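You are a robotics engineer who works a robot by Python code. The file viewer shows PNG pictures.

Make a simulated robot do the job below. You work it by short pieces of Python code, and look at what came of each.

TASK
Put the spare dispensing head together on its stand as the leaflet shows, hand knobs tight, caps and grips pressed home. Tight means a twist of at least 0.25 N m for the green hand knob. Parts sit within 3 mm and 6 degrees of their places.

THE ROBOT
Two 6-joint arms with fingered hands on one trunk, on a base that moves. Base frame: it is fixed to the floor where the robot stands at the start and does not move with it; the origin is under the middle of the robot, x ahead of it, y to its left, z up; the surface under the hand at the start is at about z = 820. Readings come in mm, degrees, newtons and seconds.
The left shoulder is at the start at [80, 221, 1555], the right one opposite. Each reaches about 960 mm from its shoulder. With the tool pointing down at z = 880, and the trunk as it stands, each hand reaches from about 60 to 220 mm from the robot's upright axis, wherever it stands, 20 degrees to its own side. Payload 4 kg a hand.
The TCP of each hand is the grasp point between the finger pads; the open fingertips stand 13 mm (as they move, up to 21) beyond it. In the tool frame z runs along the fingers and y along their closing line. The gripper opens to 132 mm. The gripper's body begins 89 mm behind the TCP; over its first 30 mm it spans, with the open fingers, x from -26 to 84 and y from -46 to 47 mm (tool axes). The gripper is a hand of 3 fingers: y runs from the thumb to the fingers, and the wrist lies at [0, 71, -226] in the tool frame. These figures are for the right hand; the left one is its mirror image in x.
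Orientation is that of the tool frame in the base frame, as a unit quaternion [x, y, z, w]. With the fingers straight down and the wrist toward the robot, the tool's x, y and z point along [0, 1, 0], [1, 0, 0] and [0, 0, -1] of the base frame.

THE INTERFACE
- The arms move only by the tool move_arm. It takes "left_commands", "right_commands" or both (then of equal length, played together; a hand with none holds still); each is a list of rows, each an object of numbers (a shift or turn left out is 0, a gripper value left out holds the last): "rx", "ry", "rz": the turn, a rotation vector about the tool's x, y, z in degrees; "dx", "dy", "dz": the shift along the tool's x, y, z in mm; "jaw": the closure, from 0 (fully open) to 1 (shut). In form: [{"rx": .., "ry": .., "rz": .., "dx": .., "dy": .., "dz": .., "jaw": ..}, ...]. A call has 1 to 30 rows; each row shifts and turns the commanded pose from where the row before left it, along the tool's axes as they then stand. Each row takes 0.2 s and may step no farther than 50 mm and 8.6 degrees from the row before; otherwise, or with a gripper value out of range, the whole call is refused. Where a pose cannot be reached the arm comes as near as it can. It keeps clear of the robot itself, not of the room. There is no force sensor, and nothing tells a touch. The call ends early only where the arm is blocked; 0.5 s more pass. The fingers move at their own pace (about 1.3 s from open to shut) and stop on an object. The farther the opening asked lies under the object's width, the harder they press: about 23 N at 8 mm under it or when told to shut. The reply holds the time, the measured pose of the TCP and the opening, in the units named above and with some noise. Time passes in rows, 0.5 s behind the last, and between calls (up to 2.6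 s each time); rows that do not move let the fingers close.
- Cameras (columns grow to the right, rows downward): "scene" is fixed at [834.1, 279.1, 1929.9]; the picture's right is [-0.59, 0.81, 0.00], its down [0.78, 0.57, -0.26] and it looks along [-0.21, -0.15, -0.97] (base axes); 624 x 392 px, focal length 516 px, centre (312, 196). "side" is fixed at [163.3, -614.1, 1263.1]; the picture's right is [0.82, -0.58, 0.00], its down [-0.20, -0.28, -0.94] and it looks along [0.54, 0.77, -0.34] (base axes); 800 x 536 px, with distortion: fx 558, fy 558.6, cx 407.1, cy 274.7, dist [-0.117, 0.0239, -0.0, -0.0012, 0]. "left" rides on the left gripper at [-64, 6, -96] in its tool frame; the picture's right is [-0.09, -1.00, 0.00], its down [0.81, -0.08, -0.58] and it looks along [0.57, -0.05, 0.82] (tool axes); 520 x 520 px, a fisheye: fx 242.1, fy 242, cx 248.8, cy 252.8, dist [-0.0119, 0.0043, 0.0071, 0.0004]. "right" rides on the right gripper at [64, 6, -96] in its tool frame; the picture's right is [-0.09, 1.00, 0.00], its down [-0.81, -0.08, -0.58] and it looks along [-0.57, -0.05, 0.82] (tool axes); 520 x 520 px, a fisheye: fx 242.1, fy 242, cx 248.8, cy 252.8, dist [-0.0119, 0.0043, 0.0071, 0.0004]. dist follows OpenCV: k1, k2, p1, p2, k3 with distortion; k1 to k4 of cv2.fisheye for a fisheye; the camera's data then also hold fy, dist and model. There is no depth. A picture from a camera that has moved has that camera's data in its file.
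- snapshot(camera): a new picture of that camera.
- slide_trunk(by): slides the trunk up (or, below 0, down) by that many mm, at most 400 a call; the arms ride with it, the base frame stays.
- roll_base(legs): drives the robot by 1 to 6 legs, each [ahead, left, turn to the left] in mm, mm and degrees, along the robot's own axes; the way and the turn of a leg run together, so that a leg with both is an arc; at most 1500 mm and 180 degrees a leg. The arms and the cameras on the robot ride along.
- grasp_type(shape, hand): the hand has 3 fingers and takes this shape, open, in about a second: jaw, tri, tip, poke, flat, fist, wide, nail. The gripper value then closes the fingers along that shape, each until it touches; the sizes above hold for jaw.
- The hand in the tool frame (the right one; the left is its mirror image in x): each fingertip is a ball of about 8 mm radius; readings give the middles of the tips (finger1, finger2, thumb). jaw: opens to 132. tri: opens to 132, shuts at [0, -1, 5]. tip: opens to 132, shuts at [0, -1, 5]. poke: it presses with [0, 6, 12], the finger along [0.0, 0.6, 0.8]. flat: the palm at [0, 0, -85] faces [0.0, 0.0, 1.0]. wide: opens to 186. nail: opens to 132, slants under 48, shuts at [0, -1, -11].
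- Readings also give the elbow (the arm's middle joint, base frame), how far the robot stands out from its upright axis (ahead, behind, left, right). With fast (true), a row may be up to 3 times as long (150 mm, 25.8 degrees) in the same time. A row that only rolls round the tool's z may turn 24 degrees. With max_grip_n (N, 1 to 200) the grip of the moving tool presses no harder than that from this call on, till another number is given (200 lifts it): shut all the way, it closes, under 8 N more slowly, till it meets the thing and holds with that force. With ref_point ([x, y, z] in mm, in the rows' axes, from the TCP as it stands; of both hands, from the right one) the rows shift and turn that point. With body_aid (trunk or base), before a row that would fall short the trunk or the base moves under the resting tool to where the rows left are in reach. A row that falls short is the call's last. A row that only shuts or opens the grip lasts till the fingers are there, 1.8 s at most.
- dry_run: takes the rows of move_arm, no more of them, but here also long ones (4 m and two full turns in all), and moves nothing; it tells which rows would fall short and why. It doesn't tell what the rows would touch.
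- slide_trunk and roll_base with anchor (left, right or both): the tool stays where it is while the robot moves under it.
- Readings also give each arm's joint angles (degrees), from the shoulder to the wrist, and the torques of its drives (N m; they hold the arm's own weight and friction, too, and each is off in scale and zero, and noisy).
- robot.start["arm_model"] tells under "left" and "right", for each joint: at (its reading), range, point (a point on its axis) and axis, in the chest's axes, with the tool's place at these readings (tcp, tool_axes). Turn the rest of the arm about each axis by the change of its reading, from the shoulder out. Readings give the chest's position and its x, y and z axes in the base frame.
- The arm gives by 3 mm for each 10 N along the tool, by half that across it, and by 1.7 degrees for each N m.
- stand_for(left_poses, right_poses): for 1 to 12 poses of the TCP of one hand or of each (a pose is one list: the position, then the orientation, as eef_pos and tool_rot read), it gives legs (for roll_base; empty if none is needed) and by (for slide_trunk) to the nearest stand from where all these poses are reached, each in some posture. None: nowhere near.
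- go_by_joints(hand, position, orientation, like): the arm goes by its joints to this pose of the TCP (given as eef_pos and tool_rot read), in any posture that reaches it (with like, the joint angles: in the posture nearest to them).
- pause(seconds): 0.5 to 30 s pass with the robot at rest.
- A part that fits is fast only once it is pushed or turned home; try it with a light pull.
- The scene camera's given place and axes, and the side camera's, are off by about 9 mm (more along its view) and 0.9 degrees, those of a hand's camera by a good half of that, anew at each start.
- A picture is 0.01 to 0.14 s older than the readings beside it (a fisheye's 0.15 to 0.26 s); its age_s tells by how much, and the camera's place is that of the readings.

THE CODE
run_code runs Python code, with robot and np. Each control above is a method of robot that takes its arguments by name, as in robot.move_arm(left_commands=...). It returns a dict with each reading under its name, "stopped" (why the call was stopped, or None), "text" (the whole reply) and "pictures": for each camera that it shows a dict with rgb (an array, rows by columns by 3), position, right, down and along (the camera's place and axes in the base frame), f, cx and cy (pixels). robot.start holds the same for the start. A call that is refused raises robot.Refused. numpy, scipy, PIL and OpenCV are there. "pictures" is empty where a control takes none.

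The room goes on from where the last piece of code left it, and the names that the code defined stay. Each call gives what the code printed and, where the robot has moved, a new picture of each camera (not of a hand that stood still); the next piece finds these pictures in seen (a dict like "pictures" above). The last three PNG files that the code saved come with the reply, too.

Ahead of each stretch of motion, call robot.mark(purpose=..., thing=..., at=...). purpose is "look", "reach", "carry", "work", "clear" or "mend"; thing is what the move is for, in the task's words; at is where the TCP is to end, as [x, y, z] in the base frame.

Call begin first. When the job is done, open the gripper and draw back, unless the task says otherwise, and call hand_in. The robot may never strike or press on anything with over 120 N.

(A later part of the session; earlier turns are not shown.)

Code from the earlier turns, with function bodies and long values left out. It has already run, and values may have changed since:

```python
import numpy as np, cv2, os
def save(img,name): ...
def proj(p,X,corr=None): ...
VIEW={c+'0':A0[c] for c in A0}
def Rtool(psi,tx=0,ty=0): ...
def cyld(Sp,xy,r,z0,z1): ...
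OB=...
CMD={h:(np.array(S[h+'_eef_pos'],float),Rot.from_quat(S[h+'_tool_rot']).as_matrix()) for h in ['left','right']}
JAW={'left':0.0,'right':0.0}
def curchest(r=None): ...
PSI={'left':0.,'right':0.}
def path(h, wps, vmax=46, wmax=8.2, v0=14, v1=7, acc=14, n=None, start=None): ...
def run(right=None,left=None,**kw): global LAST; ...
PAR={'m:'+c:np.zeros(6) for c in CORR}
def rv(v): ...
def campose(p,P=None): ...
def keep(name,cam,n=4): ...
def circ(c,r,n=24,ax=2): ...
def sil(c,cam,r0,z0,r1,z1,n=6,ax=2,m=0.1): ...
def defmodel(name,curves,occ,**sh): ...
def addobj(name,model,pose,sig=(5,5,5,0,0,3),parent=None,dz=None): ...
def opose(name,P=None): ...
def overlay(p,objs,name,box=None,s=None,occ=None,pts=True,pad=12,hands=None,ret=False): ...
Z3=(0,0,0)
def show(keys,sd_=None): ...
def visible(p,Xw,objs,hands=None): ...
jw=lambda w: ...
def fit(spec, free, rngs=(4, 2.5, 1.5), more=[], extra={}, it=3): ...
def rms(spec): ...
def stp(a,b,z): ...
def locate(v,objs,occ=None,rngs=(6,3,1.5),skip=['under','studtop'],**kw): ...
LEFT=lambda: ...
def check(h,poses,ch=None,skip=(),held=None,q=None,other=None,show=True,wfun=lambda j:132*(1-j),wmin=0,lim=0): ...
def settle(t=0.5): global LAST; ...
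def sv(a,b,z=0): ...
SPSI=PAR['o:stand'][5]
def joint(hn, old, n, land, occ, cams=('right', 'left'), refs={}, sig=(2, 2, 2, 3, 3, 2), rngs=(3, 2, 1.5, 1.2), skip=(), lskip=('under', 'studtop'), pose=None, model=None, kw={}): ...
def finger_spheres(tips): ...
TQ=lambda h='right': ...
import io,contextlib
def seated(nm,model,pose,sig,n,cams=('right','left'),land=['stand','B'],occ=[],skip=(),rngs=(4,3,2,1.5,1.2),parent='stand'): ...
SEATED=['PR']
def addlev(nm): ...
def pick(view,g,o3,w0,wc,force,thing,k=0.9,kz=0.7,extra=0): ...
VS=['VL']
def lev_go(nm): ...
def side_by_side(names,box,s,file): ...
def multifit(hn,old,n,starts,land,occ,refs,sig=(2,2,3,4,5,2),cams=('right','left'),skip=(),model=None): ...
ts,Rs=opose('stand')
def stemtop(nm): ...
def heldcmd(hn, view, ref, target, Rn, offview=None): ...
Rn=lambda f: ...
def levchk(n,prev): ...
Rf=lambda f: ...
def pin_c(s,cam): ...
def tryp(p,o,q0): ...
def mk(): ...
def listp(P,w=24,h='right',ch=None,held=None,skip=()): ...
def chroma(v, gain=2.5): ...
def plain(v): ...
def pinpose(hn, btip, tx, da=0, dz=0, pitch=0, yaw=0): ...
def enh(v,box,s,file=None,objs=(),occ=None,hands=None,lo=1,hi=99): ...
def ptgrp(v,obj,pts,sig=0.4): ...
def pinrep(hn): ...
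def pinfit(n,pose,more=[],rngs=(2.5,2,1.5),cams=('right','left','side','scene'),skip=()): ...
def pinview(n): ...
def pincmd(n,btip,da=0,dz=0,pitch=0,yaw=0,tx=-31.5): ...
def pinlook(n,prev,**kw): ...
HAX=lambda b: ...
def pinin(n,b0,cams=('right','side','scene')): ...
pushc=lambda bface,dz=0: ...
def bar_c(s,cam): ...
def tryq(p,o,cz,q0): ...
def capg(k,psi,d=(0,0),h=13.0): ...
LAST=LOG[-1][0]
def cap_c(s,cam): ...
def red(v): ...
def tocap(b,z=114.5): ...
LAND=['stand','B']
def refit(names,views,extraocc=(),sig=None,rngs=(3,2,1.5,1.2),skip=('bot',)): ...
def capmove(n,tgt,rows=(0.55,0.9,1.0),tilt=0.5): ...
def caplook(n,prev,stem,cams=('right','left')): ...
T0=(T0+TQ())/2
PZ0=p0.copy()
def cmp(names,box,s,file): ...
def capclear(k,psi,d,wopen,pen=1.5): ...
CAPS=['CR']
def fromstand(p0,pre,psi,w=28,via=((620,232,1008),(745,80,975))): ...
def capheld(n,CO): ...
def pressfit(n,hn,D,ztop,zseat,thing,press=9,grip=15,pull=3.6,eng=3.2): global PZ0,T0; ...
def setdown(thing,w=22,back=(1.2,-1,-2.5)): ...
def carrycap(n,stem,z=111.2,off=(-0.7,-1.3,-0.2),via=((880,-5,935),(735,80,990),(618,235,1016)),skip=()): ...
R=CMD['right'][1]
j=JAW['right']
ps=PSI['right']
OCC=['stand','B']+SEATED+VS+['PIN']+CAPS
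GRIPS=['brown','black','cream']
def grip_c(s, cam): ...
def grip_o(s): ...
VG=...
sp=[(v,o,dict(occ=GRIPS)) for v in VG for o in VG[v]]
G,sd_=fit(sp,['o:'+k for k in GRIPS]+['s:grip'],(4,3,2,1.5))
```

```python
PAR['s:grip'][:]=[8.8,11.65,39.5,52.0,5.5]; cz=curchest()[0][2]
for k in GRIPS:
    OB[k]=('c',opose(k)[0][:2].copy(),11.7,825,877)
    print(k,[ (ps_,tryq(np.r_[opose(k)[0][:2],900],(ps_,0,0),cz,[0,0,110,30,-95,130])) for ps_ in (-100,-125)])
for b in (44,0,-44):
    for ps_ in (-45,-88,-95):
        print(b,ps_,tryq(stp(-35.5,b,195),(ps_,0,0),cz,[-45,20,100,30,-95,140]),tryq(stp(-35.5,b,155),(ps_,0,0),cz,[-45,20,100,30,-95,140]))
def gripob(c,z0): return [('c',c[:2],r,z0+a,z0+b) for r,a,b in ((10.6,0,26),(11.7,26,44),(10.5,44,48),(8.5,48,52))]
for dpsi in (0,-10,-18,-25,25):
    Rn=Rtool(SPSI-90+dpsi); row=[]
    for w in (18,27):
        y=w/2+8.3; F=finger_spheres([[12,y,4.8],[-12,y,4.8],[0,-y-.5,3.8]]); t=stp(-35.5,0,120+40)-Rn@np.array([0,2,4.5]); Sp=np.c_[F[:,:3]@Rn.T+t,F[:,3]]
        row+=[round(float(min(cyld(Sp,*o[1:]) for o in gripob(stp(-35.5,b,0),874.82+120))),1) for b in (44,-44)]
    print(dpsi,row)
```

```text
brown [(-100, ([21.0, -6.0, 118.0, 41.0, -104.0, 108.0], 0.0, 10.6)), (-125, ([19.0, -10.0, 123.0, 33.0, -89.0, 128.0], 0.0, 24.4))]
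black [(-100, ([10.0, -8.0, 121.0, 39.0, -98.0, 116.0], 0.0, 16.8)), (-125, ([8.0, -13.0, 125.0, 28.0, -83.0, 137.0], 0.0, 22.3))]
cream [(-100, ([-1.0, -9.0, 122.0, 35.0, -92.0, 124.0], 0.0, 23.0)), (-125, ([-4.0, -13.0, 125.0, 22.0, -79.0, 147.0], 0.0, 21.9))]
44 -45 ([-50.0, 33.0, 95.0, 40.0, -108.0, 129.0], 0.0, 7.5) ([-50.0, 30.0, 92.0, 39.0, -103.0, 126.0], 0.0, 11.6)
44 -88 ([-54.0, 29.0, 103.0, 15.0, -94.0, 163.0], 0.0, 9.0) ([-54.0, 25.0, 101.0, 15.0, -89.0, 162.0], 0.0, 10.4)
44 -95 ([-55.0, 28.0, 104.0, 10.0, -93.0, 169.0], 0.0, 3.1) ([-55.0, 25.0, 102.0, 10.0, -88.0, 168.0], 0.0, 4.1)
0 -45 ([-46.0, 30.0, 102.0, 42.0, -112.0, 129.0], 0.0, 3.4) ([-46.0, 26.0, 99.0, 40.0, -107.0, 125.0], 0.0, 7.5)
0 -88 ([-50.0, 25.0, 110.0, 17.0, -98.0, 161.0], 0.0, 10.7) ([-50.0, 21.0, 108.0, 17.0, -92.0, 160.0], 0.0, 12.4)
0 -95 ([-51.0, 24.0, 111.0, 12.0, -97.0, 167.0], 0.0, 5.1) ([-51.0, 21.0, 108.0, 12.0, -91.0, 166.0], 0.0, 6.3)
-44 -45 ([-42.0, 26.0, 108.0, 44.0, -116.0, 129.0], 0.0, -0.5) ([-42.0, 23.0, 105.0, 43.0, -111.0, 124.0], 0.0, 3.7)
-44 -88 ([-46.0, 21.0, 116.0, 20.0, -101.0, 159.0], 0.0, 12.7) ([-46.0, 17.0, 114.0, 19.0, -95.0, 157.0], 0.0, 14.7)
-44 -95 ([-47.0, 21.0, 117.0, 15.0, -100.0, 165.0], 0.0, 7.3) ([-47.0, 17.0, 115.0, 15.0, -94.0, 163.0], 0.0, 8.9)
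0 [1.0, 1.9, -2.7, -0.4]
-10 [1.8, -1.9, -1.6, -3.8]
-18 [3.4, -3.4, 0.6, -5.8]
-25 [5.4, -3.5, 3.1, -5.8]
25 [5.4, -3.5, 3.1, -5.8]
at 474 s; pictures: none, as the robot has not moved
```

```python
def gripg(k,psi,h=40.0):
    ey=np.array([np.cos(np.radians(psi)),np.sin(np.radians(psi)),0]); return opose(k)[0]+[0,0,h+4.5]-ey*2.2
PG_=-112; g=gripg('cream',PG_); pre=g+[0,0,32]-[1,0,0]; p0=CMD['right'][0]
P=path('right',[(p0+[0,0,18],(-70.2,0,0),jw(23)),(p0+sv(3,-30,0)+[0,0,33],(-71,0,0),jw(25)),(p0+sv(5,-110,0)+[0,0,33],(-77,0,0),jw(32)),((608,220,985),(-94,0,0),jw(34)),(pre+[-3,30,22],(-109,0,0),jw(34)),(pre,(PG_,0,0),jw(34))],v0=9,v1=6)
listp(P,w=22); check('right',P,other=LEFT(),wmin=22)
robot.mark(purpose='reach',thing='cream grip',at=[float(x) for x in g])
run(right=P); settle(); keep('right148','right',5)
sp=locate('right148',GRIPS,occ=GRIPS,rngs=(7,4,2,1.5)); overlay(VIEW['right148'],GRIPS,'/tmp/a.png',occ=GRIPS)
```

```text
[532. 470. 998.] [-70.   0.  -0.] [-49.  29.  89.  28. -88. 141.] m 27 CL 3.5
[ 541.  451. 1014.] [-71.   0.   0.] [-47.  28.  94.  28. -92. 141.] m 23 CM 14.7
[ 558.  413. 1015.] [-73.   0.   0.] [-43.  24. 100.  29. -94. 142.] m 21 CR 15.9
[ 573.  370. 1015.] [-77.   0.   0.] [-39.  20. 106.  29. -97. 143.] m 18 CR 16.2
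[ 585.  327. 1012.] [-81.   0.   0.] [-35.  16. 112.  29. -98. 144.] m 17 CR 28.0
[ 595.  284. 1003.] [-86.   0.   0.] [-31.  11. 117.  29. -98. 144.] m 17 kR 49.2
[604. 241. 992.] [-91.   0.   0.] [-26.   7. 121.  29. -97. 144.] m 18 kR 42.2
[612. 199. 977.] [-97.   0.   0.] [-21.   2. 124.  28. -96. 143.] m 19 kR 63.4
[618. 160. 957.] [-102.    0.    0.] [-15.  -3. 125.  28. -93. 142.] m 22 cream 78.8
[623. 128. 936.] [-107.    0.    0.] [-11.  -6. 125.  28. -89. 140.] m 22 cream 46.9
[626. 103. 920.] [-110.    0.    0.] [ -7.  -9. 125.  29. -87. 138.] m 22 cream 29.5
[628.  87. 908.] [-111.    0.    0.] [ -4. -10. 124.  29. -86. 136.] m 23 cream 18.3
[629.  79. 901.] [-112.    0.    0.] [ -3. -11. 124.  30. -85. 135.] m 23 cream 15.7
right 13 rows; ik err 0.0 margin (17.0, 'row', 5, 'J', 4) dq 6 qend [ -3. -11. 124.  30. -85. 135.] [('CL', (3.5, 0)), ('PLs', (9.0, 0)), ('CM', (11.0, 0)), ('VMp', (15.5, 0)), ('cream', (15.7, 12))]
right pos [631.   78.  901.4] ypr [-111.56    0.25    0.07] | off [ 2.39 -0.77 -0.  ] rot [ 0.2  -0.16  0.44] | w 31.6 q [ -2. -12. 124.  30. -85. 134.] t 477.3 chest 1406.0
right148 tool [630.66  78.27 901.51] [-111.57   -0.01    0.12] -cmd [ 2.05 -0.5   0.11] [-0.05 -0.11  0.43] adj [-0.36  0.15  0.32 -0.21 -0.01 -0.03] sd [0.14 0.12 0.21]
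{('right148', 'brown'): (56, 0.53), ('right148', 'black'): (49, 0.51), ('right148', 'cream'): (55, 0.99)}
/tmp/a.png right148 box [219, 60, 437, 247] s 5
at 478 s; pictures: scene, right, side, a.png
```

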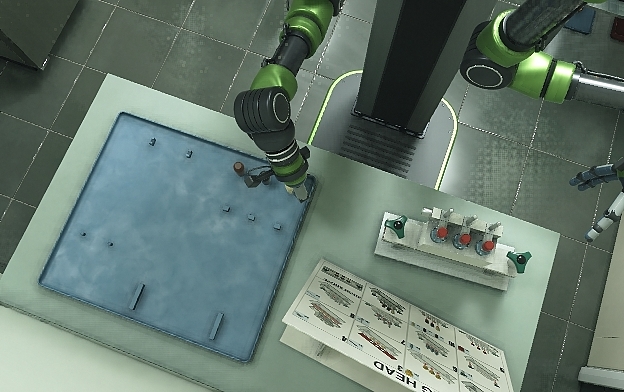

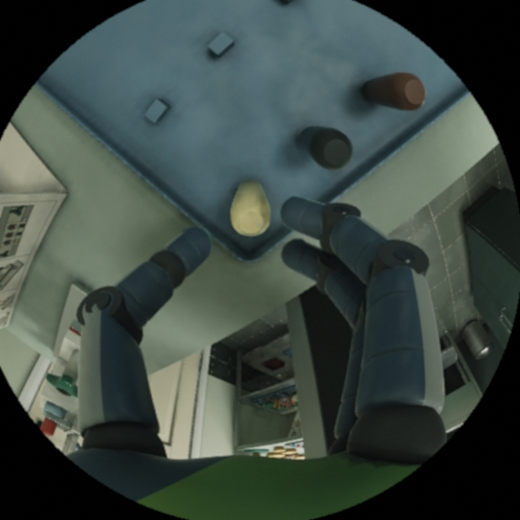

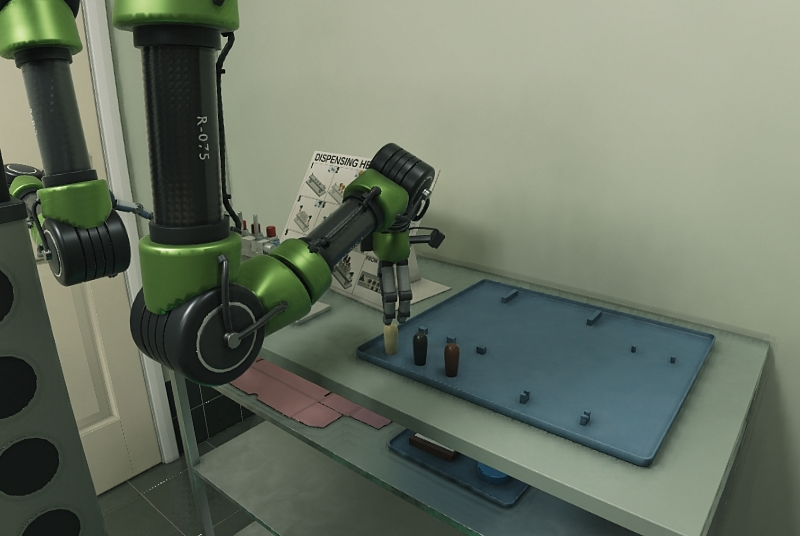

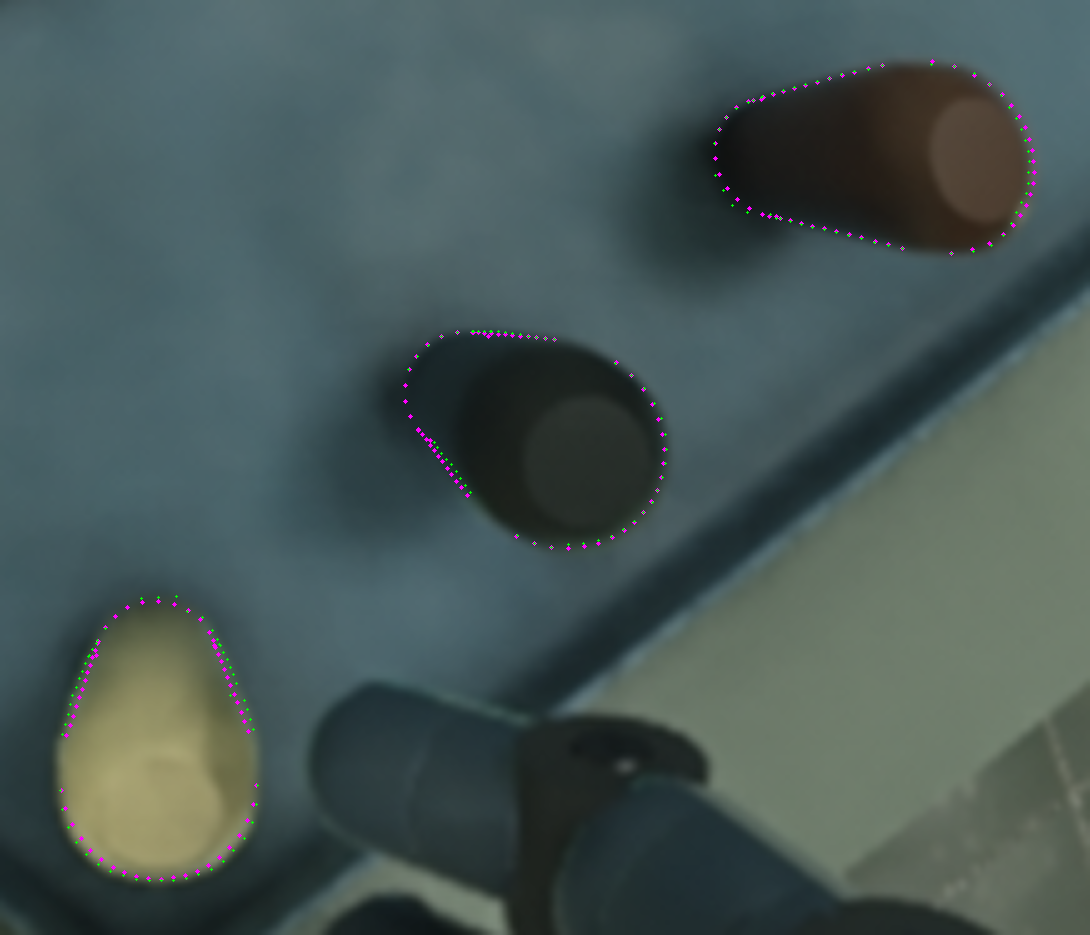

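```python
def gripfit(v,names):
    sp=[(v,o,dict(occ=names)) for o in names]+[(u,o,dict(occ=GRIPS)) for u in ('side147','scene147','right148') for o in names if u!=v]
    G,sd_=fit(sp,['o:'+k for k in names]+['v:'+v],(2,1.5)); show(['o:'+k for k in names]+['v:'+v],sd_)
gripfit('right148',GRIPS); g=gripg('cream',PG_); print(g,LAST['right_fingertips'])
pick('right148',g,(PG_,0,0),30,9,15,'cream grip',k=1.0,kz=0.8)
def gripheld(n,land):
    keep('right'+n,'right')
    if land: locate('right'+n,land,occ=land,rngs=(5,3,1.5))
    addobj('hg'+n,'grip',[2.2,0,-44.5,0,0,0],(2,2,1,1.5,1.5,1e-3),'right'+n); sp=[('right'+n,'hg'+n,{})]
    G,sd_=fit(sp,['o:hg'+n],(4,3,2,1.5)); show(['o:hg'+n],sd_); rms(sp); print(opose('hg'+n)[0])
    overlay(VIEW['right'+n],['hg'+n],'/tmp/a.png',box=(200,170,310,300))
gripheld('149',['black','brown'])
```

```text
o:brown [662.27 -38.54  -0.    -0.     0.    -0.  ] [0.18 0.21 0.   0.   0.   0.  ]
o:black [645.48  18.3   -0.     0.     0.     0.  ] [0.16 0.19 0.   0.   0.   0.  ]
o:cream [628.26  76.28   0.    -0.    -0.    -0.  ] [0.18 0.23 0.   0.   0.   0.  ]
v:right148 [-0.71 -0.71  0.31 -0.06 -0.01 -0.01] [0.21 0.22 0.26 0.09 0.09 0.09]
[629.09  78.32 869.4 ] [[11.5, 25.0, 5.9], [-11.6, 24.3, 5.0], [0.1, -25.0, 5.3]]
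right pos [629.6  79.1 868.1] ypr [-112.01    0.25    0.07] | off [ 2.22 -0.58 -1.22] rot [ 0.3  -0.27  0.44] | w 16.6 q [ -3. -13. 120.  30. -80. 132.] t 480.1 chest 1406.0
[[12.4, 15.2, 5.3], [-11.7, 15.6, 4.9], [-0.4, -15.9, 3.4]]
right149 tool [628.78  78.76 869.15] [-111.99    0.28    0.  ] -cmd [ 1.4  -0.92 -0.17] [ 0.35 -0.22  0.46] adj [-1.25 -0.66  0.85  0.1  -0.03  0.04] sd [0.19 0.14 0.32]
{('right149', 'black'): (46, 0.65), ('right149', 'brown'): (39, 0.35)}
o:hg149 [  1.98   0.41 -43.66   1.12  -1.41   0.  ] [0.23 0.43 0.81 0.66 0.37 0.  ]
{('right149', 'hg149'): (32, 0.48)}
[628.5   76.96 825.49]
/tmp/a.png right149 box [200, 170, 310, 300] s 8
at 480 s; pictures: scene, right, side, a.png
```

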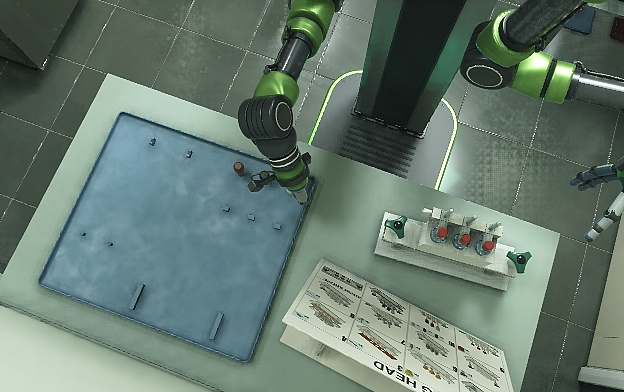

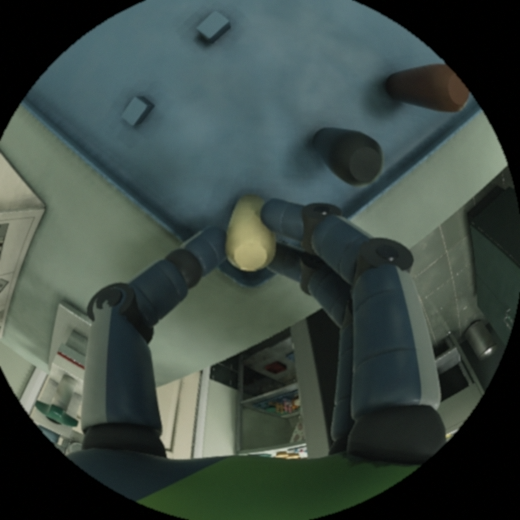

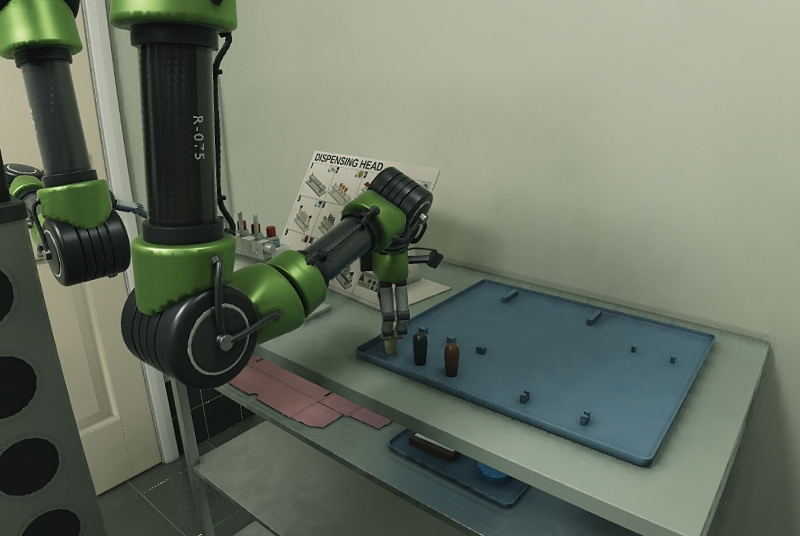

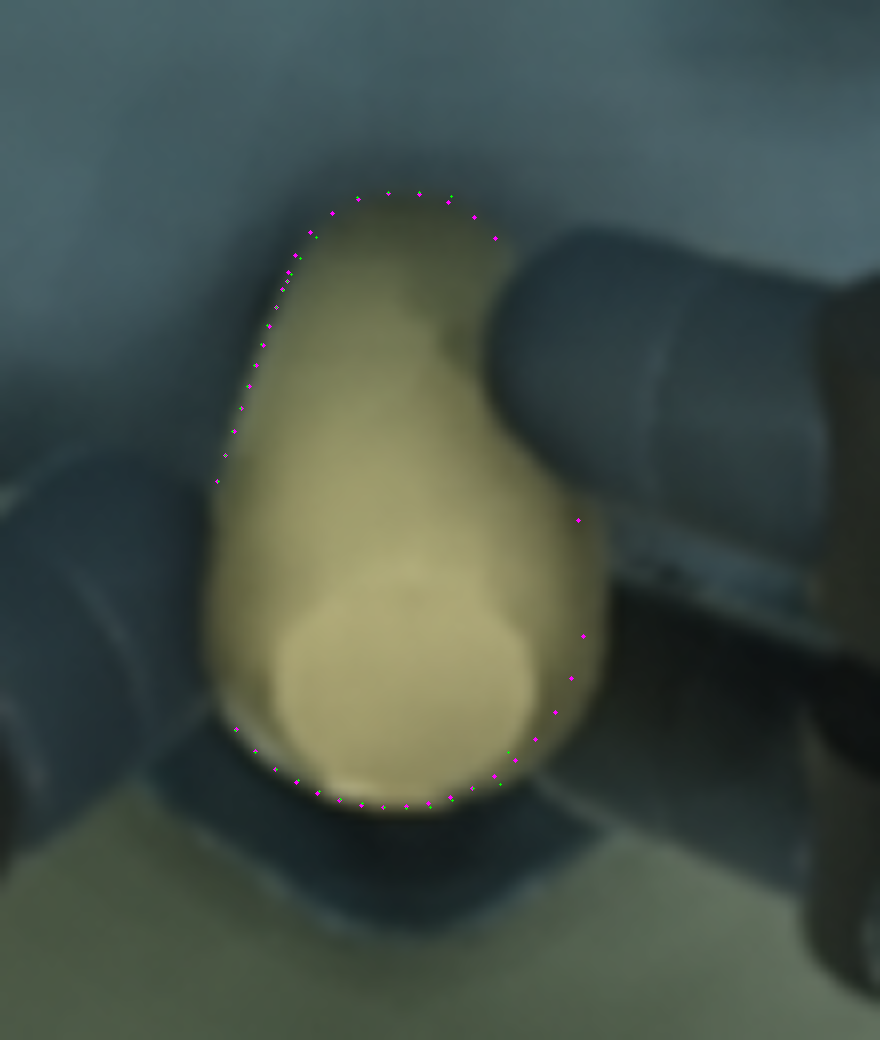

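```python
_gc=grip_c
def grip_c2(s,cam):
    d=_gc(s,cam); d['flat']=circ((0,0,s.H),s.rf,20); return d
defmodel('grip',grip_c2,grip_o,r0=(9,.4),R=(12,.4),z1=(39.5,3),H=(52,1),rt=(5,1),rf=(6.8,.5))
addobj('hg149','grip',[2.1,0,-44.2,0,0,0],(1,1,.7,.7,.7,1e-3),'right149')
sp=[(v,o,dict(occ=GRIPS)) for v,os_ in (('side147',GRIPS),('right148',GRIPS),('right149',['black','brown'])) for o in os_]+[('right149','hg149',dict(thr=2))]
sp=[(v,o,dict(kw,skip=('flat',)) if v=='side147' else kw) for v,o,kw in sp]
G,sd_=fit(sp,['o:'+k for k in GRIPS]+['s:grip','o:hg149','v:right148','v:right149'],(3,2,1.5)); show(['o:'+k for k in GRIPS]+['s:grip','o:hg149','v:right148','v:right149'],sd_); rms(sp)
overlay(VIEW['right149'],['hg149','black'],'/tmp/a.png',box=(200,110,400,290))
def posttop(nm):
    t,R=opose(nm); return Rs.T@(t+R@np.array([0,0,70.])-ts)
refit(VS,['left148' if 'left148' in VIEW else 'left147','right147']); print([posttop(k).round(2) for k in VS])
for k in VS: addlev(k)
HGRIP=np.array([[0,2.2,z,r] for z,r in ((4,12),(14,11.5),(24,10.5),(35,9.6))]+[[x,2.2+y,40.5,4] for x,y in ((5,0),(-5,0),(0,5),(0,-5))])
```

```text
o:brown [662.25 -38.68  -0.    -0.     0.    -0.  ] [0.23 0.28 0.   0.   0.   0.  ]
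o:black [645.48  18.63  -0.    -0.     0.    -0.  ] [0.22 0.27 0.   0.   0.   0.  ]
o:cream [628.14  76.47   0.    -0.    -0.     0.  ] [0.24 0.32 0.   0.   0.   0.  ]
s:grip {'r0': 8.99, 'R': 11.82, 'z1': 40.32, 'H': 51.71, 'rt': 4.23, 'rf': 7.09}
o:hg149 [  1.86   0.41 -42.3    0.49  -0.4    0.  ] [0.19 0.35 0.51 0.44 0.26 0.  ]
v:right148 [-0.57 -0.4   0.33 -0.09 -0.03 -0.04] [0.27 0.3  0.37 0.09 0.09 0.08]
v:right149 [-0.98 -0.11  0.85  0.02 -0.03 -0.03] [0.27 0.3  0.37 0.09 0.09 0.09]
{('side147', 'brown'): (59, 0.25), ('side147', 'black'): (56, 0.31), ('side147', 'cream'): (59, 0.28), ('right148', 'brown'): (76, 0.39), ('right148', 'black'): (64, 0.55), ('right148', 'cream'): (64, 0.91), ('right149', 'black'): (62, 0.46), ('right149', 'brown'): (47, 0.35), ('right149', 'hg149'): (54, 0.69)}
/tmp/a.png right149 box [200, 110, 400, 290] s 5
o:VL [-35.26  44.29  73.82  -0.04   0.69  -0.08] [0.17 0.13 0.15 0.19 0.26 0.24]
o:VM [-36.12   0.94  73.68   0.27   0.91   0.56] [0.31 0.39 0.26 0.4  0.4  0.64]
o:VR [-35.89 -43.91  73.53   0.18   1.46  -0.79] [0.28 0.41 0.24 0.64 0.45 0.59]
{('left147', 'VL'): (76, 0.37), ('left147', 'VM'): (48, 0.39), ('left147', 'VR'): (56, 0.36), ('right147', 'VL'): (57, 0.36), ('right147', 'VM'): (5, 0.3), ('right147', 'VR'): (13, 0.65)}
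[array([-34.41,  44.34, 143.82]), array([-35.01,   0.63, 143.67]), array([-34.11, -44.15, 143.5 ])]
at 480 s; pictures: a.png
```

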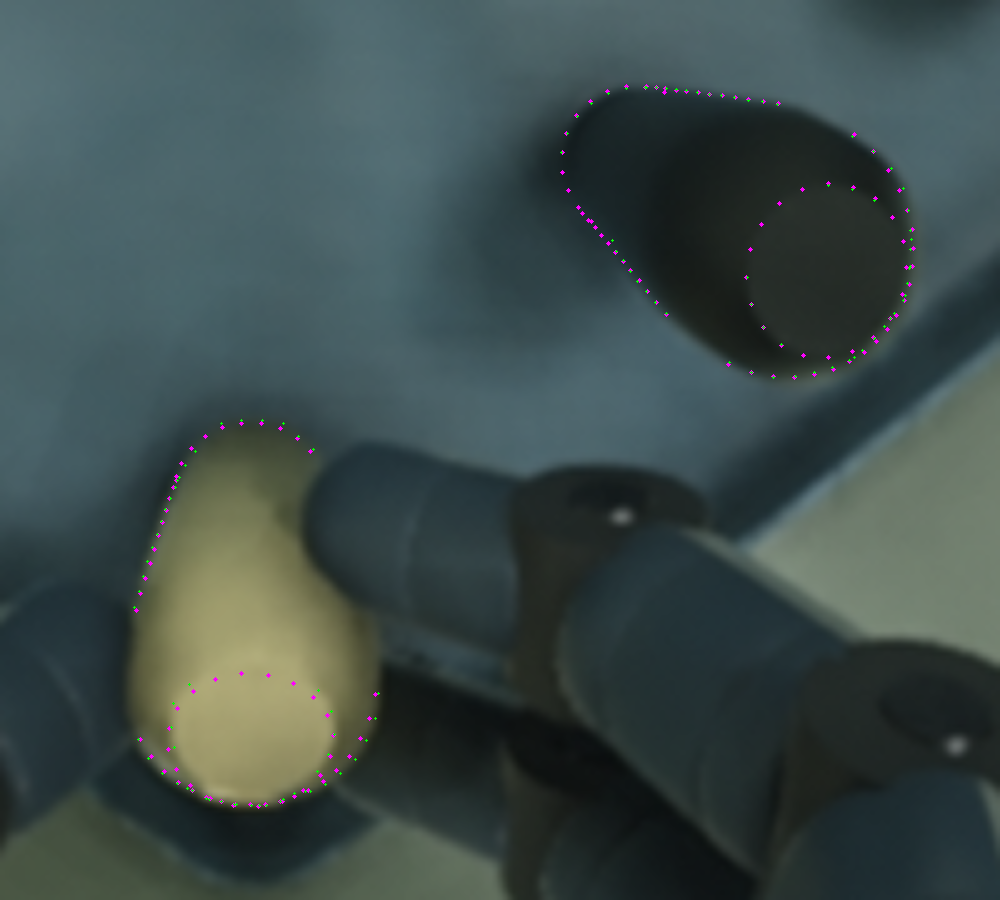

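```python
PSG=SPSI-113
def carrygrip(n,lev,skip,z=148.5,off=(-1.0,-1.5,0.0),h=None,via=((598,190,968),)):
    p0=CMD['right'][0]; ps0=PSI['right']; Rn=Rtool(PSG); h=h or [PAR['o:hg'+n][0],PAR['o:hg'+n][1],-44]; pt=posttop(lev)
    e=stp(pt[0],pt[1],z)-Rn@np.array([h[1],h[0],-h[2]])-np.array(off); f=lambda s: ps0+(PSG-ps0)*s
    W=[(p0+[0,0,24],(ps0,0,0))]+[(v,(f(.3*(i+1)/len(via)),0,0)) for i,v in enumerate(via)]+[(stp(-32,-112,0)*[1,1,0]+[0,0,e[2]-6],(f(.75),0,0))]
    if pt[1]>-20: W+=[(stp(-35,-44,0)*[1,1,0]+[0,0,e[2]+9],(f(.9),0,0))]
    W+=[(e+sv(0,-9,0)+[0,0,6],(PSG,0,0)),(e,(PSG-.3,0.25,-0.1))]
    P=path('right',W,v0=9,v1=4); listp(P,w=16,held=HGRIP,skip=skip); check('right',P,other=LEFT(),held=HGRIP,skip=skip,wmin=16,lim=0)
    return P,e
def griplook(n,prev,lev,cams=('right','left'),pose=None):
    for cam in cams: keep(cam+n,cam,5)
    for c in cams:
        with contextlib.redirect_stdout(io.StringIO()): locate(c+n,LAND,occ=OCC,rngs=(6,4,2),**({'hands':[VIEW['left'+n],VIEW['right'+n]]} if c=='left' else {}))
    sp=joint('hg'+n,'hg'+prev,n,LAND,OCC,cams=cams,refs={'top':(0,0,51.7)},sig=(1.5,1.5,1.5,2,2,1e-3),lskip=('under','studtop','bot'),rngs=(4,3,2,1.5,1.2),pose=pose,kw={'left':{'filt':lambda X,u,t:t!='flat'}})
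    with contextlib.redirect_stdout(io.StringIO()): refit([lev],[c+n for c in cams],extraocc=['hg'+n])
    print('post',posttop(lev).round(2),PAR['o:'+lev].round(2))
    occ=OCC+['hg'+n]; to,Ro=opose('hg'+n); c=proj(VIEW['left'+n],(to+Ro[:,2]*8)[None])[0].astype(int)
    save(np.hstack([overlay(VIEW['right'+n],['hg'+n,lev],None,box=(205,140,295,290),s=6,occ=occ,ret=True),overlay(VIEW['left'+n],['hg'+n,lev],None,box=(c[0]-40,c[1]-45,c[0]+40,c[1]+45),s=10,hands=[VIEW['left'+n],VIEW['right'+n]],occ=occ,ret=True)]),'/tmp/a.png')
    print(LAST['right_fingertips'],TQ())
P,e=carrygrip('149','VL',('cream',))
robot.mark(purpose='carry',thing='cream grip',at=[float(x) for x in e]); run(right=P); settle(); griplook('150','149','VL')
```

```text
[627.  80. 885.] [-112.   -0.   -0.] [ -3. -12. 122.  30. -82. 134.] m 25 table 16.1
[626.  87. 911.] [-112.    0.    0.] [ -4. -11. 125.  29. -86. 137.] m 22 black 40.7
[617. 120. 933.] [-110.    0.    0.] [-10.  -9. 127.  27. -87. 142.] m 20 table 64.8
[607. 160. 951.] [-108.    0.    0.] [-18.  -6. 127.  24. -89. 148.] m 20 table 82.7
[596. 197. 973.] [-106.    0.    0.] [-24.  -2. 127.  22. -91. 152.] m 20 kR 69.3
[ 584.  229. 1002.] [-104.    0.    0.] [-29.   3. 128.  20. -95. 156.] m 16 kR 52.0
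[ 572.  261. 1031.] [-101.    0.    0.] [-33.   8. 127.  19. -99. 159.] m 13 kR 50.7
[ 558.  295. 1056.] [-99.   0.   0.] [ -38.   13.  125.   18. -101.  162.] m 10 pin 55.9
[ 542.  334. 1070.] [-97.   0.   0.] [ -43.   18.  122.   16. -102.  164.] m 8 VRp 31.2
[ 526.  374. 1076.] [-95.   0.   0.] [ -47.   22.  117.   15. -100.  165.] m 7 VRp 12.9
[ 514.  409. 1076.] [-94.   0.   0.] [-50.  25. 111.  13. -98. 166.] m 6 VMp 12.3
[ 506.  434. 1075.] [-93.   0.   0.] [-52.  27. 107.  12. -95. 166.] m 6 VMp 14.8
[ 500.  451. 1073.] [-93.   0.  -0.] [-54.  28. 104.  12. -94. 167.] m 5 VLp 9.0
[ 498.  458. 1067.] [-93.   0.  -0.] [-54.  28. 103.  11. -92. 167.] m 5 VLp 3.6
right 14 rows; ik err 0.0 margin (4.6, 'row', 13, 'J', 5) dq 7 qend [-54.  28. 103.  11. -92. 167.] [('VLp', (3.6, 13)), ('VMp', (12.3, 10)), ('VRp', (12.9, 9)), ('table', (16.1, 0)), ('black', (19.5, 0))]
right pos [ 497.4  457.8 1065.9] ypr [-93.21   0.12   0.23] | off [-0.74  0.12 -1.42] rot [-0.15 -0.32  0.27] | w 15.6 q [-55.  28. 104.  10. -92. 168.] t 484.1 chest 1405.7
o:hg150 [  3.57   1.16 -42.11   0.36  -4.3   -0.  ] [0.17 0.21 0.31 0.3  0.23 0.  ]
{('right150', 'stand'): (33, 0.27), ('right150', 'B'): (155, 0.54), ('right150', 'hg150'): (52, 0.53), ('left150', 'stand'): (66, 0.4), ('left150', 'B'): (162, 0.43), ('left150', 'hg150'): (35, 0.33)}
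right150 -cmd [-1.3  -1.75 -0.8 ] [-0.01 -0.25  0.42]
hg150 tilt [1.11 3.93] yaw -112.90 {'origin': array([-34.57,  42.47, 149.58]), 'top': array([-33.57,  46.01, 201.15])}
post [-34.6   44.25 144.  ] [-35.66  44.71  74.01   0.38   0.87  -0.45]
[[12.5, 13.8, 5.1], [-11.3, 14.6, 4.3], [0.2, -17.4, 3.8]] [ 1.28 16.55 -0.44  7.94  0.03  0.55  0.13]
at 485 s; pictures: scene, right, side, a.png
```

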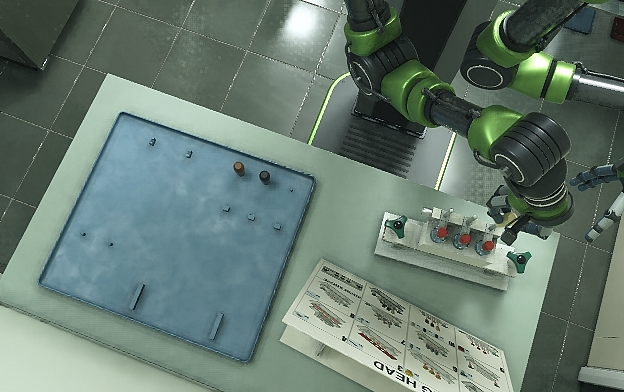

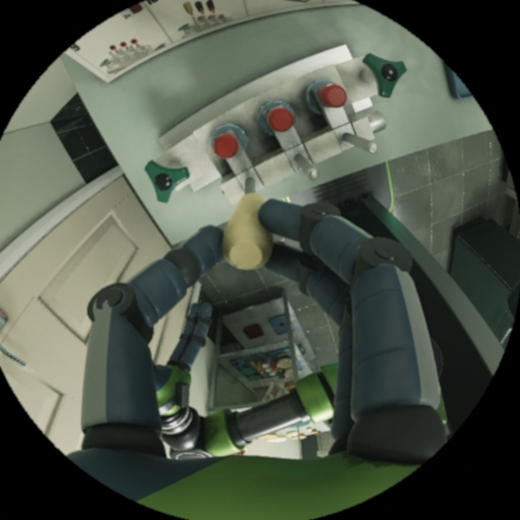

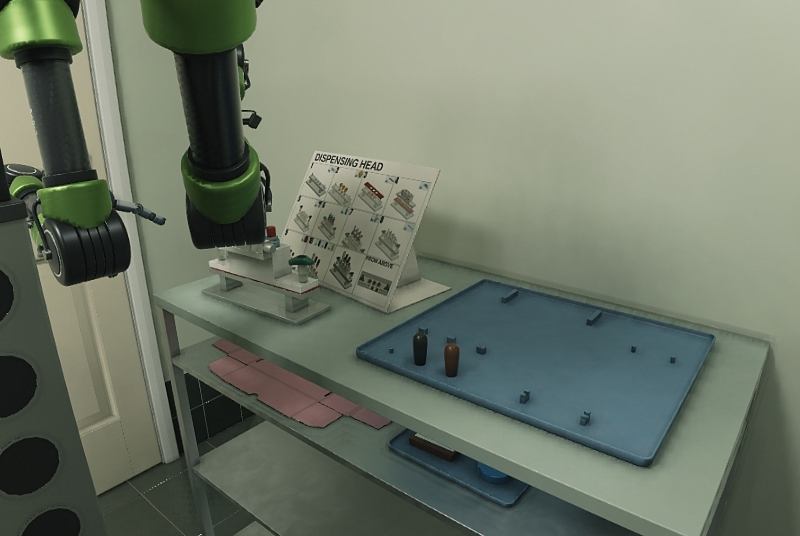

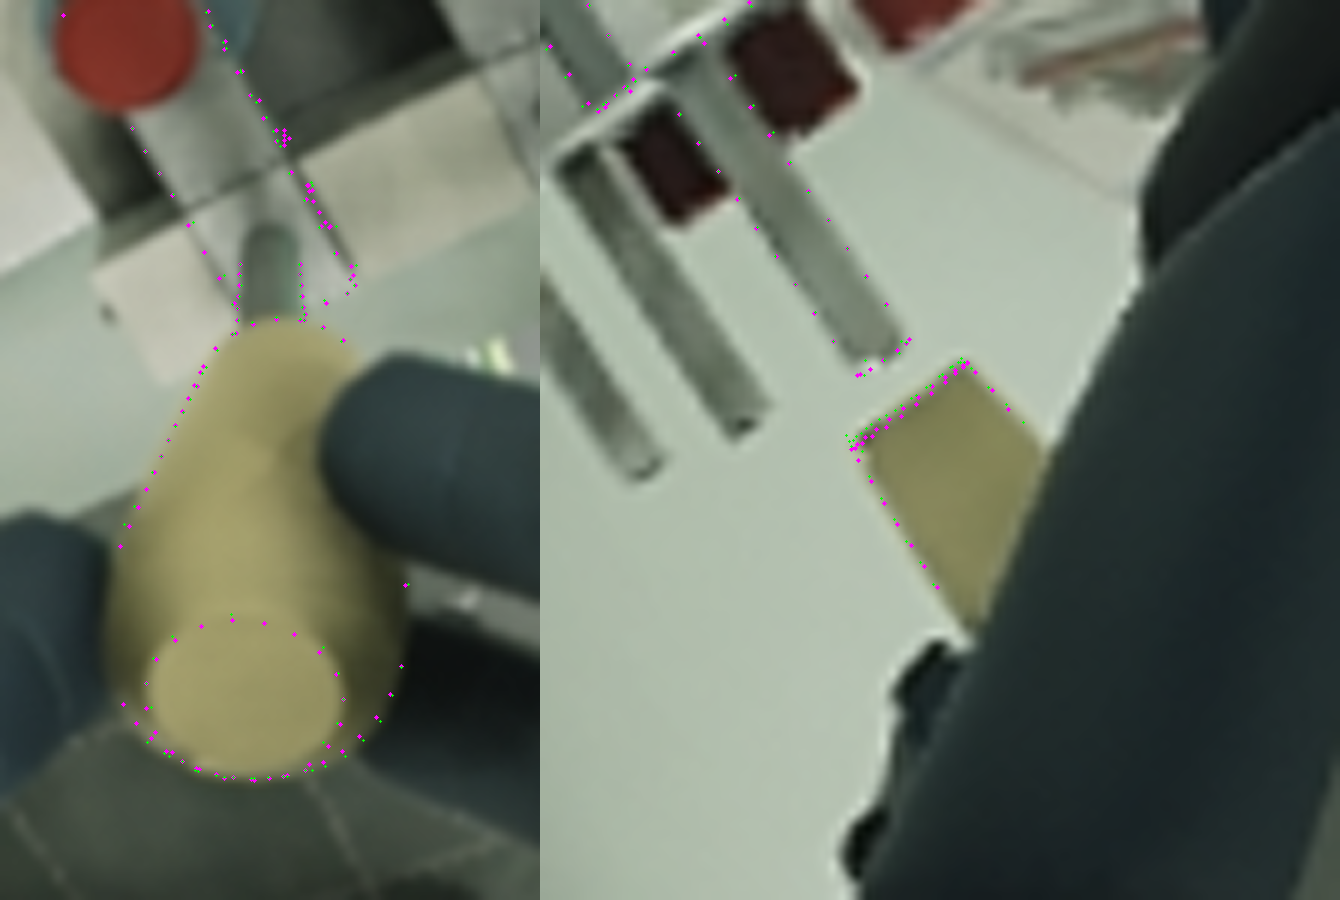

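```python
def gripmove(n,lev,z=145.8,rows=(0.4,0.75,0.95,1.0),d=(0,0)):
    hn='hg'+n; to,Ro=opose(hn); Rr=Rs.T@Ro; o=Rs.T@(to-ts); P=[]; pt=posttop(lev); ax_=(Rs.T@opose(lev)[1])[:,2]*[.8,.5,1]; ax_/=np.linalg.norm(ax_); tgt=np.r_[pt[:2]+d,z]
    for f in rows:
        Rn=rv(np.degrees(np.cross(Rr[:,2],ax_))*f)@Rr; fl=min(1,f*1.1)
        P.append(heldcmd(hn,'right'+n,Z3,np.r_[o[:2]+(tgt[:2]-o[:2])*fl,o[2]+(tgt[2]-o[2])*f],Rn))
    check('right',P,other=LEFT(),wmin=16,skip=GRIPS,lim=0); return P
P=gripmove('150','VL'); run(right=P); settle(); griplook('151','150','VL')
```

```text
right 4 rows; ik err 0.0 margin (4.5, 'row', 0, 'J', 5) dq 1 qend [-53.  26. 106.  14. -89. 167.] [('VLp', (32.2, 3)), ('VMp', (36.2, 3)), ('VRp', (65.7, 3)), ('CL', (66.5, 3)), ('CM', (68.3, 3))]
right pos [ 497.2  455.3 1061.9] ypr [-93.21   4.21  -1.04] | off [-0.96 -1.   -1.36] rot [ 0.   -0.28  0.31] | w 15.5 q [-54.  25. 106.  13. -89. 168.] t 485.8 chest 1405.7
o:hg151 [  3.89   1.17 -42.53   0.76  -5.03  -0.  ] [0.17 0.2  0.33 0.31 0.25 0.  ]
{('right151', 'stand'): (31, 0.24), ('right151', 'B'): (157, 0.52), ('right151', 'hg151'): (48, 0.49), ('left151', 'stand'): (64, 0.39), ('left151', 'B'): (165, 0.41), ('left151', 'hg151'): (38, 0.47)}
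right151 -cmd [-1.13 -1.78 -0.71] [-0.13 -0.16  0.42]
hg151 tilt [0.73 0.72] yaw -112.90 {'origin': array([-34.78,  43.78, 145.01]), 'top': array([-34.12,  44.43, 196.7 ])}
post [-34.97  45.27 144.02] [-35.67  44.78  74.03  -0.4    0.58   0.29]
[[12.5, 13.8, 5.1], [-11.3, 14.6, 4.3], [0.2, -17.4, 3.8]] [ 1.68 15.98 -0.44  8.31  0.08  0.56  0.23]
at 486 s; pictures: scene, right, side, a.png
```

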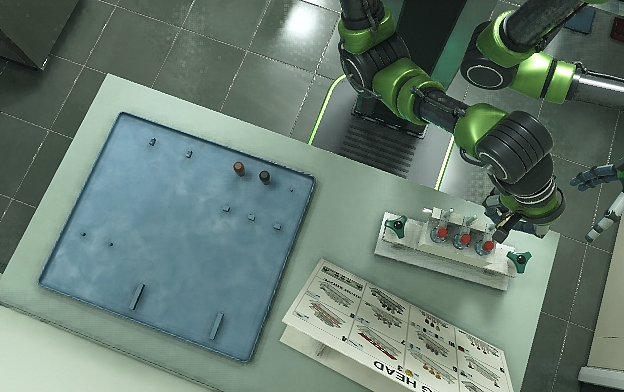

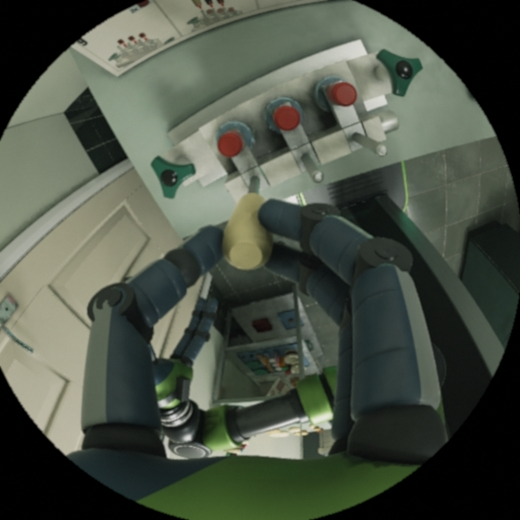

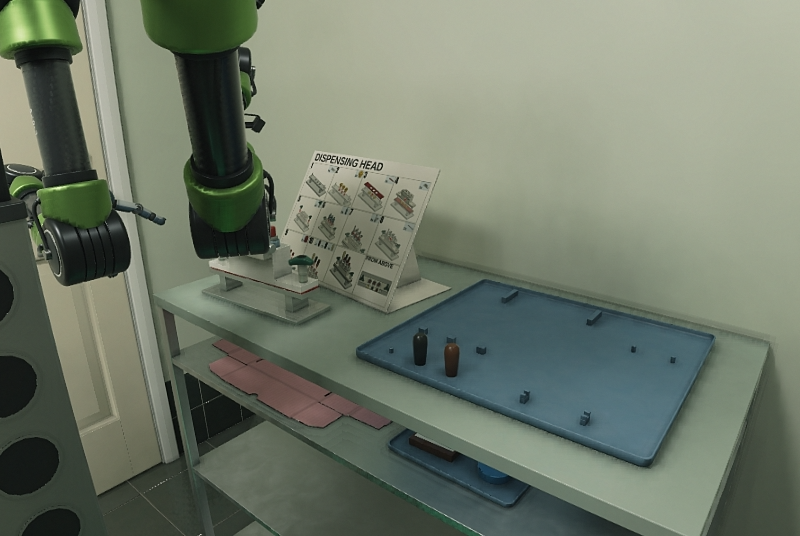

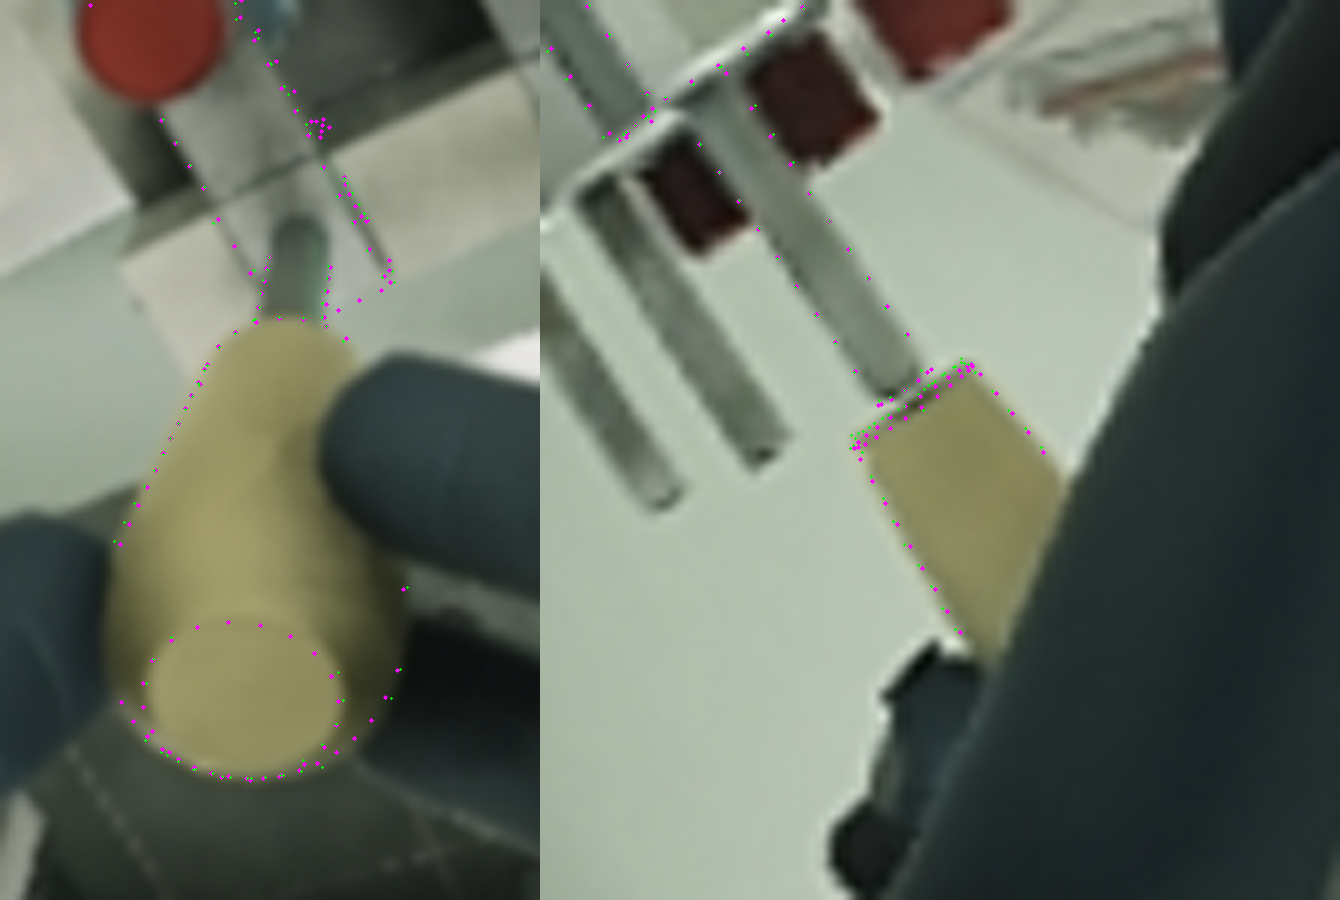

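```python
p0,R=CMD['right']; j=JAW['right']; ps=PSI['right']; T0=TQ(); D=sv(0,0.4,0); z0=145.0; GP0=p0+D
robot.mark(purpose='work',thing='cream grip',at=[float(x) for x in p0+[0,0,-22]])
run(right=[(p0+D*s+[0,0,-z],R,j,ps) for s,z in ((.8,.5),(1,1.3),(1,2.5),(1,4),(1,5.5))]); d=TQ()-T0; print(d)
if d[3]>-1.2 and d[1]>-2.2:
    run(right=[(GP0+[0,0,-z],R,j,ps) for z in (8.5,12,15.5,18.5,21)]); d=TQ()-T0; print(d)
settle(); print(TQ()-T0); griplook('152','151','VL')
```

```text
right pos [ 494.7  456.1 1057.3] ypr [-93.21   4.1   -1.15] | off [-3.32 -0.58 -0.46] rot [-0.11 -0.17  0.31] | w 13.9 q [-54.  25. 106.  13. -88. 167.] t 487.9 chest 1405.7
[ 0.22  0.36  0.28 -0.22  0.13  0.04 -0.07]
right pos [ 496.2  454.4 1044.9] ypr [-93.21   3.98  -1.14] | off [-1.82 -2.28  2.64] rot [-0.22 -0.16  0.31] | w 13.5 q [-54.  24. 105.  13. -87. 167.] t 489.2 chest 1406.4
[-0.6  -3.32  0.11 -3.05 -0.16  0.16 -0.18]
[ 0.25 -3.87 -0.31 -3.19 -0.14  0.   -0.08]
o:hg152 [  2.92   0.97 -42.25   1.3   -2.17   0.  ] [0.18 0.23 0.32 0.35 0.27 0.  ]
{('right152', 'stand'): (30, 0.34), ('right152', 'B'): (156, 0.51), ('right152', 'hg152'): (41, 0.44), ('left152', 'stand'): (67, 0.39), ('left152', 'B'): (167, 0.48), ('left152', 'hg152'): (39, 0.34)}
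right152 -cmd [-0.74 -2.73  3.34] [-0.1  -0.11  0.48]
hg152 tilt [-0.84 -1.73] yaw -112.89 {'origin': array([-34.57,  44.13, 128.42]), 'top': array([-35.33,  42.57, 180.09])}
post [-34.07  44.38 144.03] [-35.68  44.3   74.05  -0.07   1.32  -0.55]
[[11.8, 12.4, 3.3], [-12.4, 12.2, 4.7], [0.7, -12.8, 2.9]] [ 1.93 12.11 -0.75  5.12 -0.06  0.56  0.15]
at 490 s; pictures: scene, right, side, a.png
```

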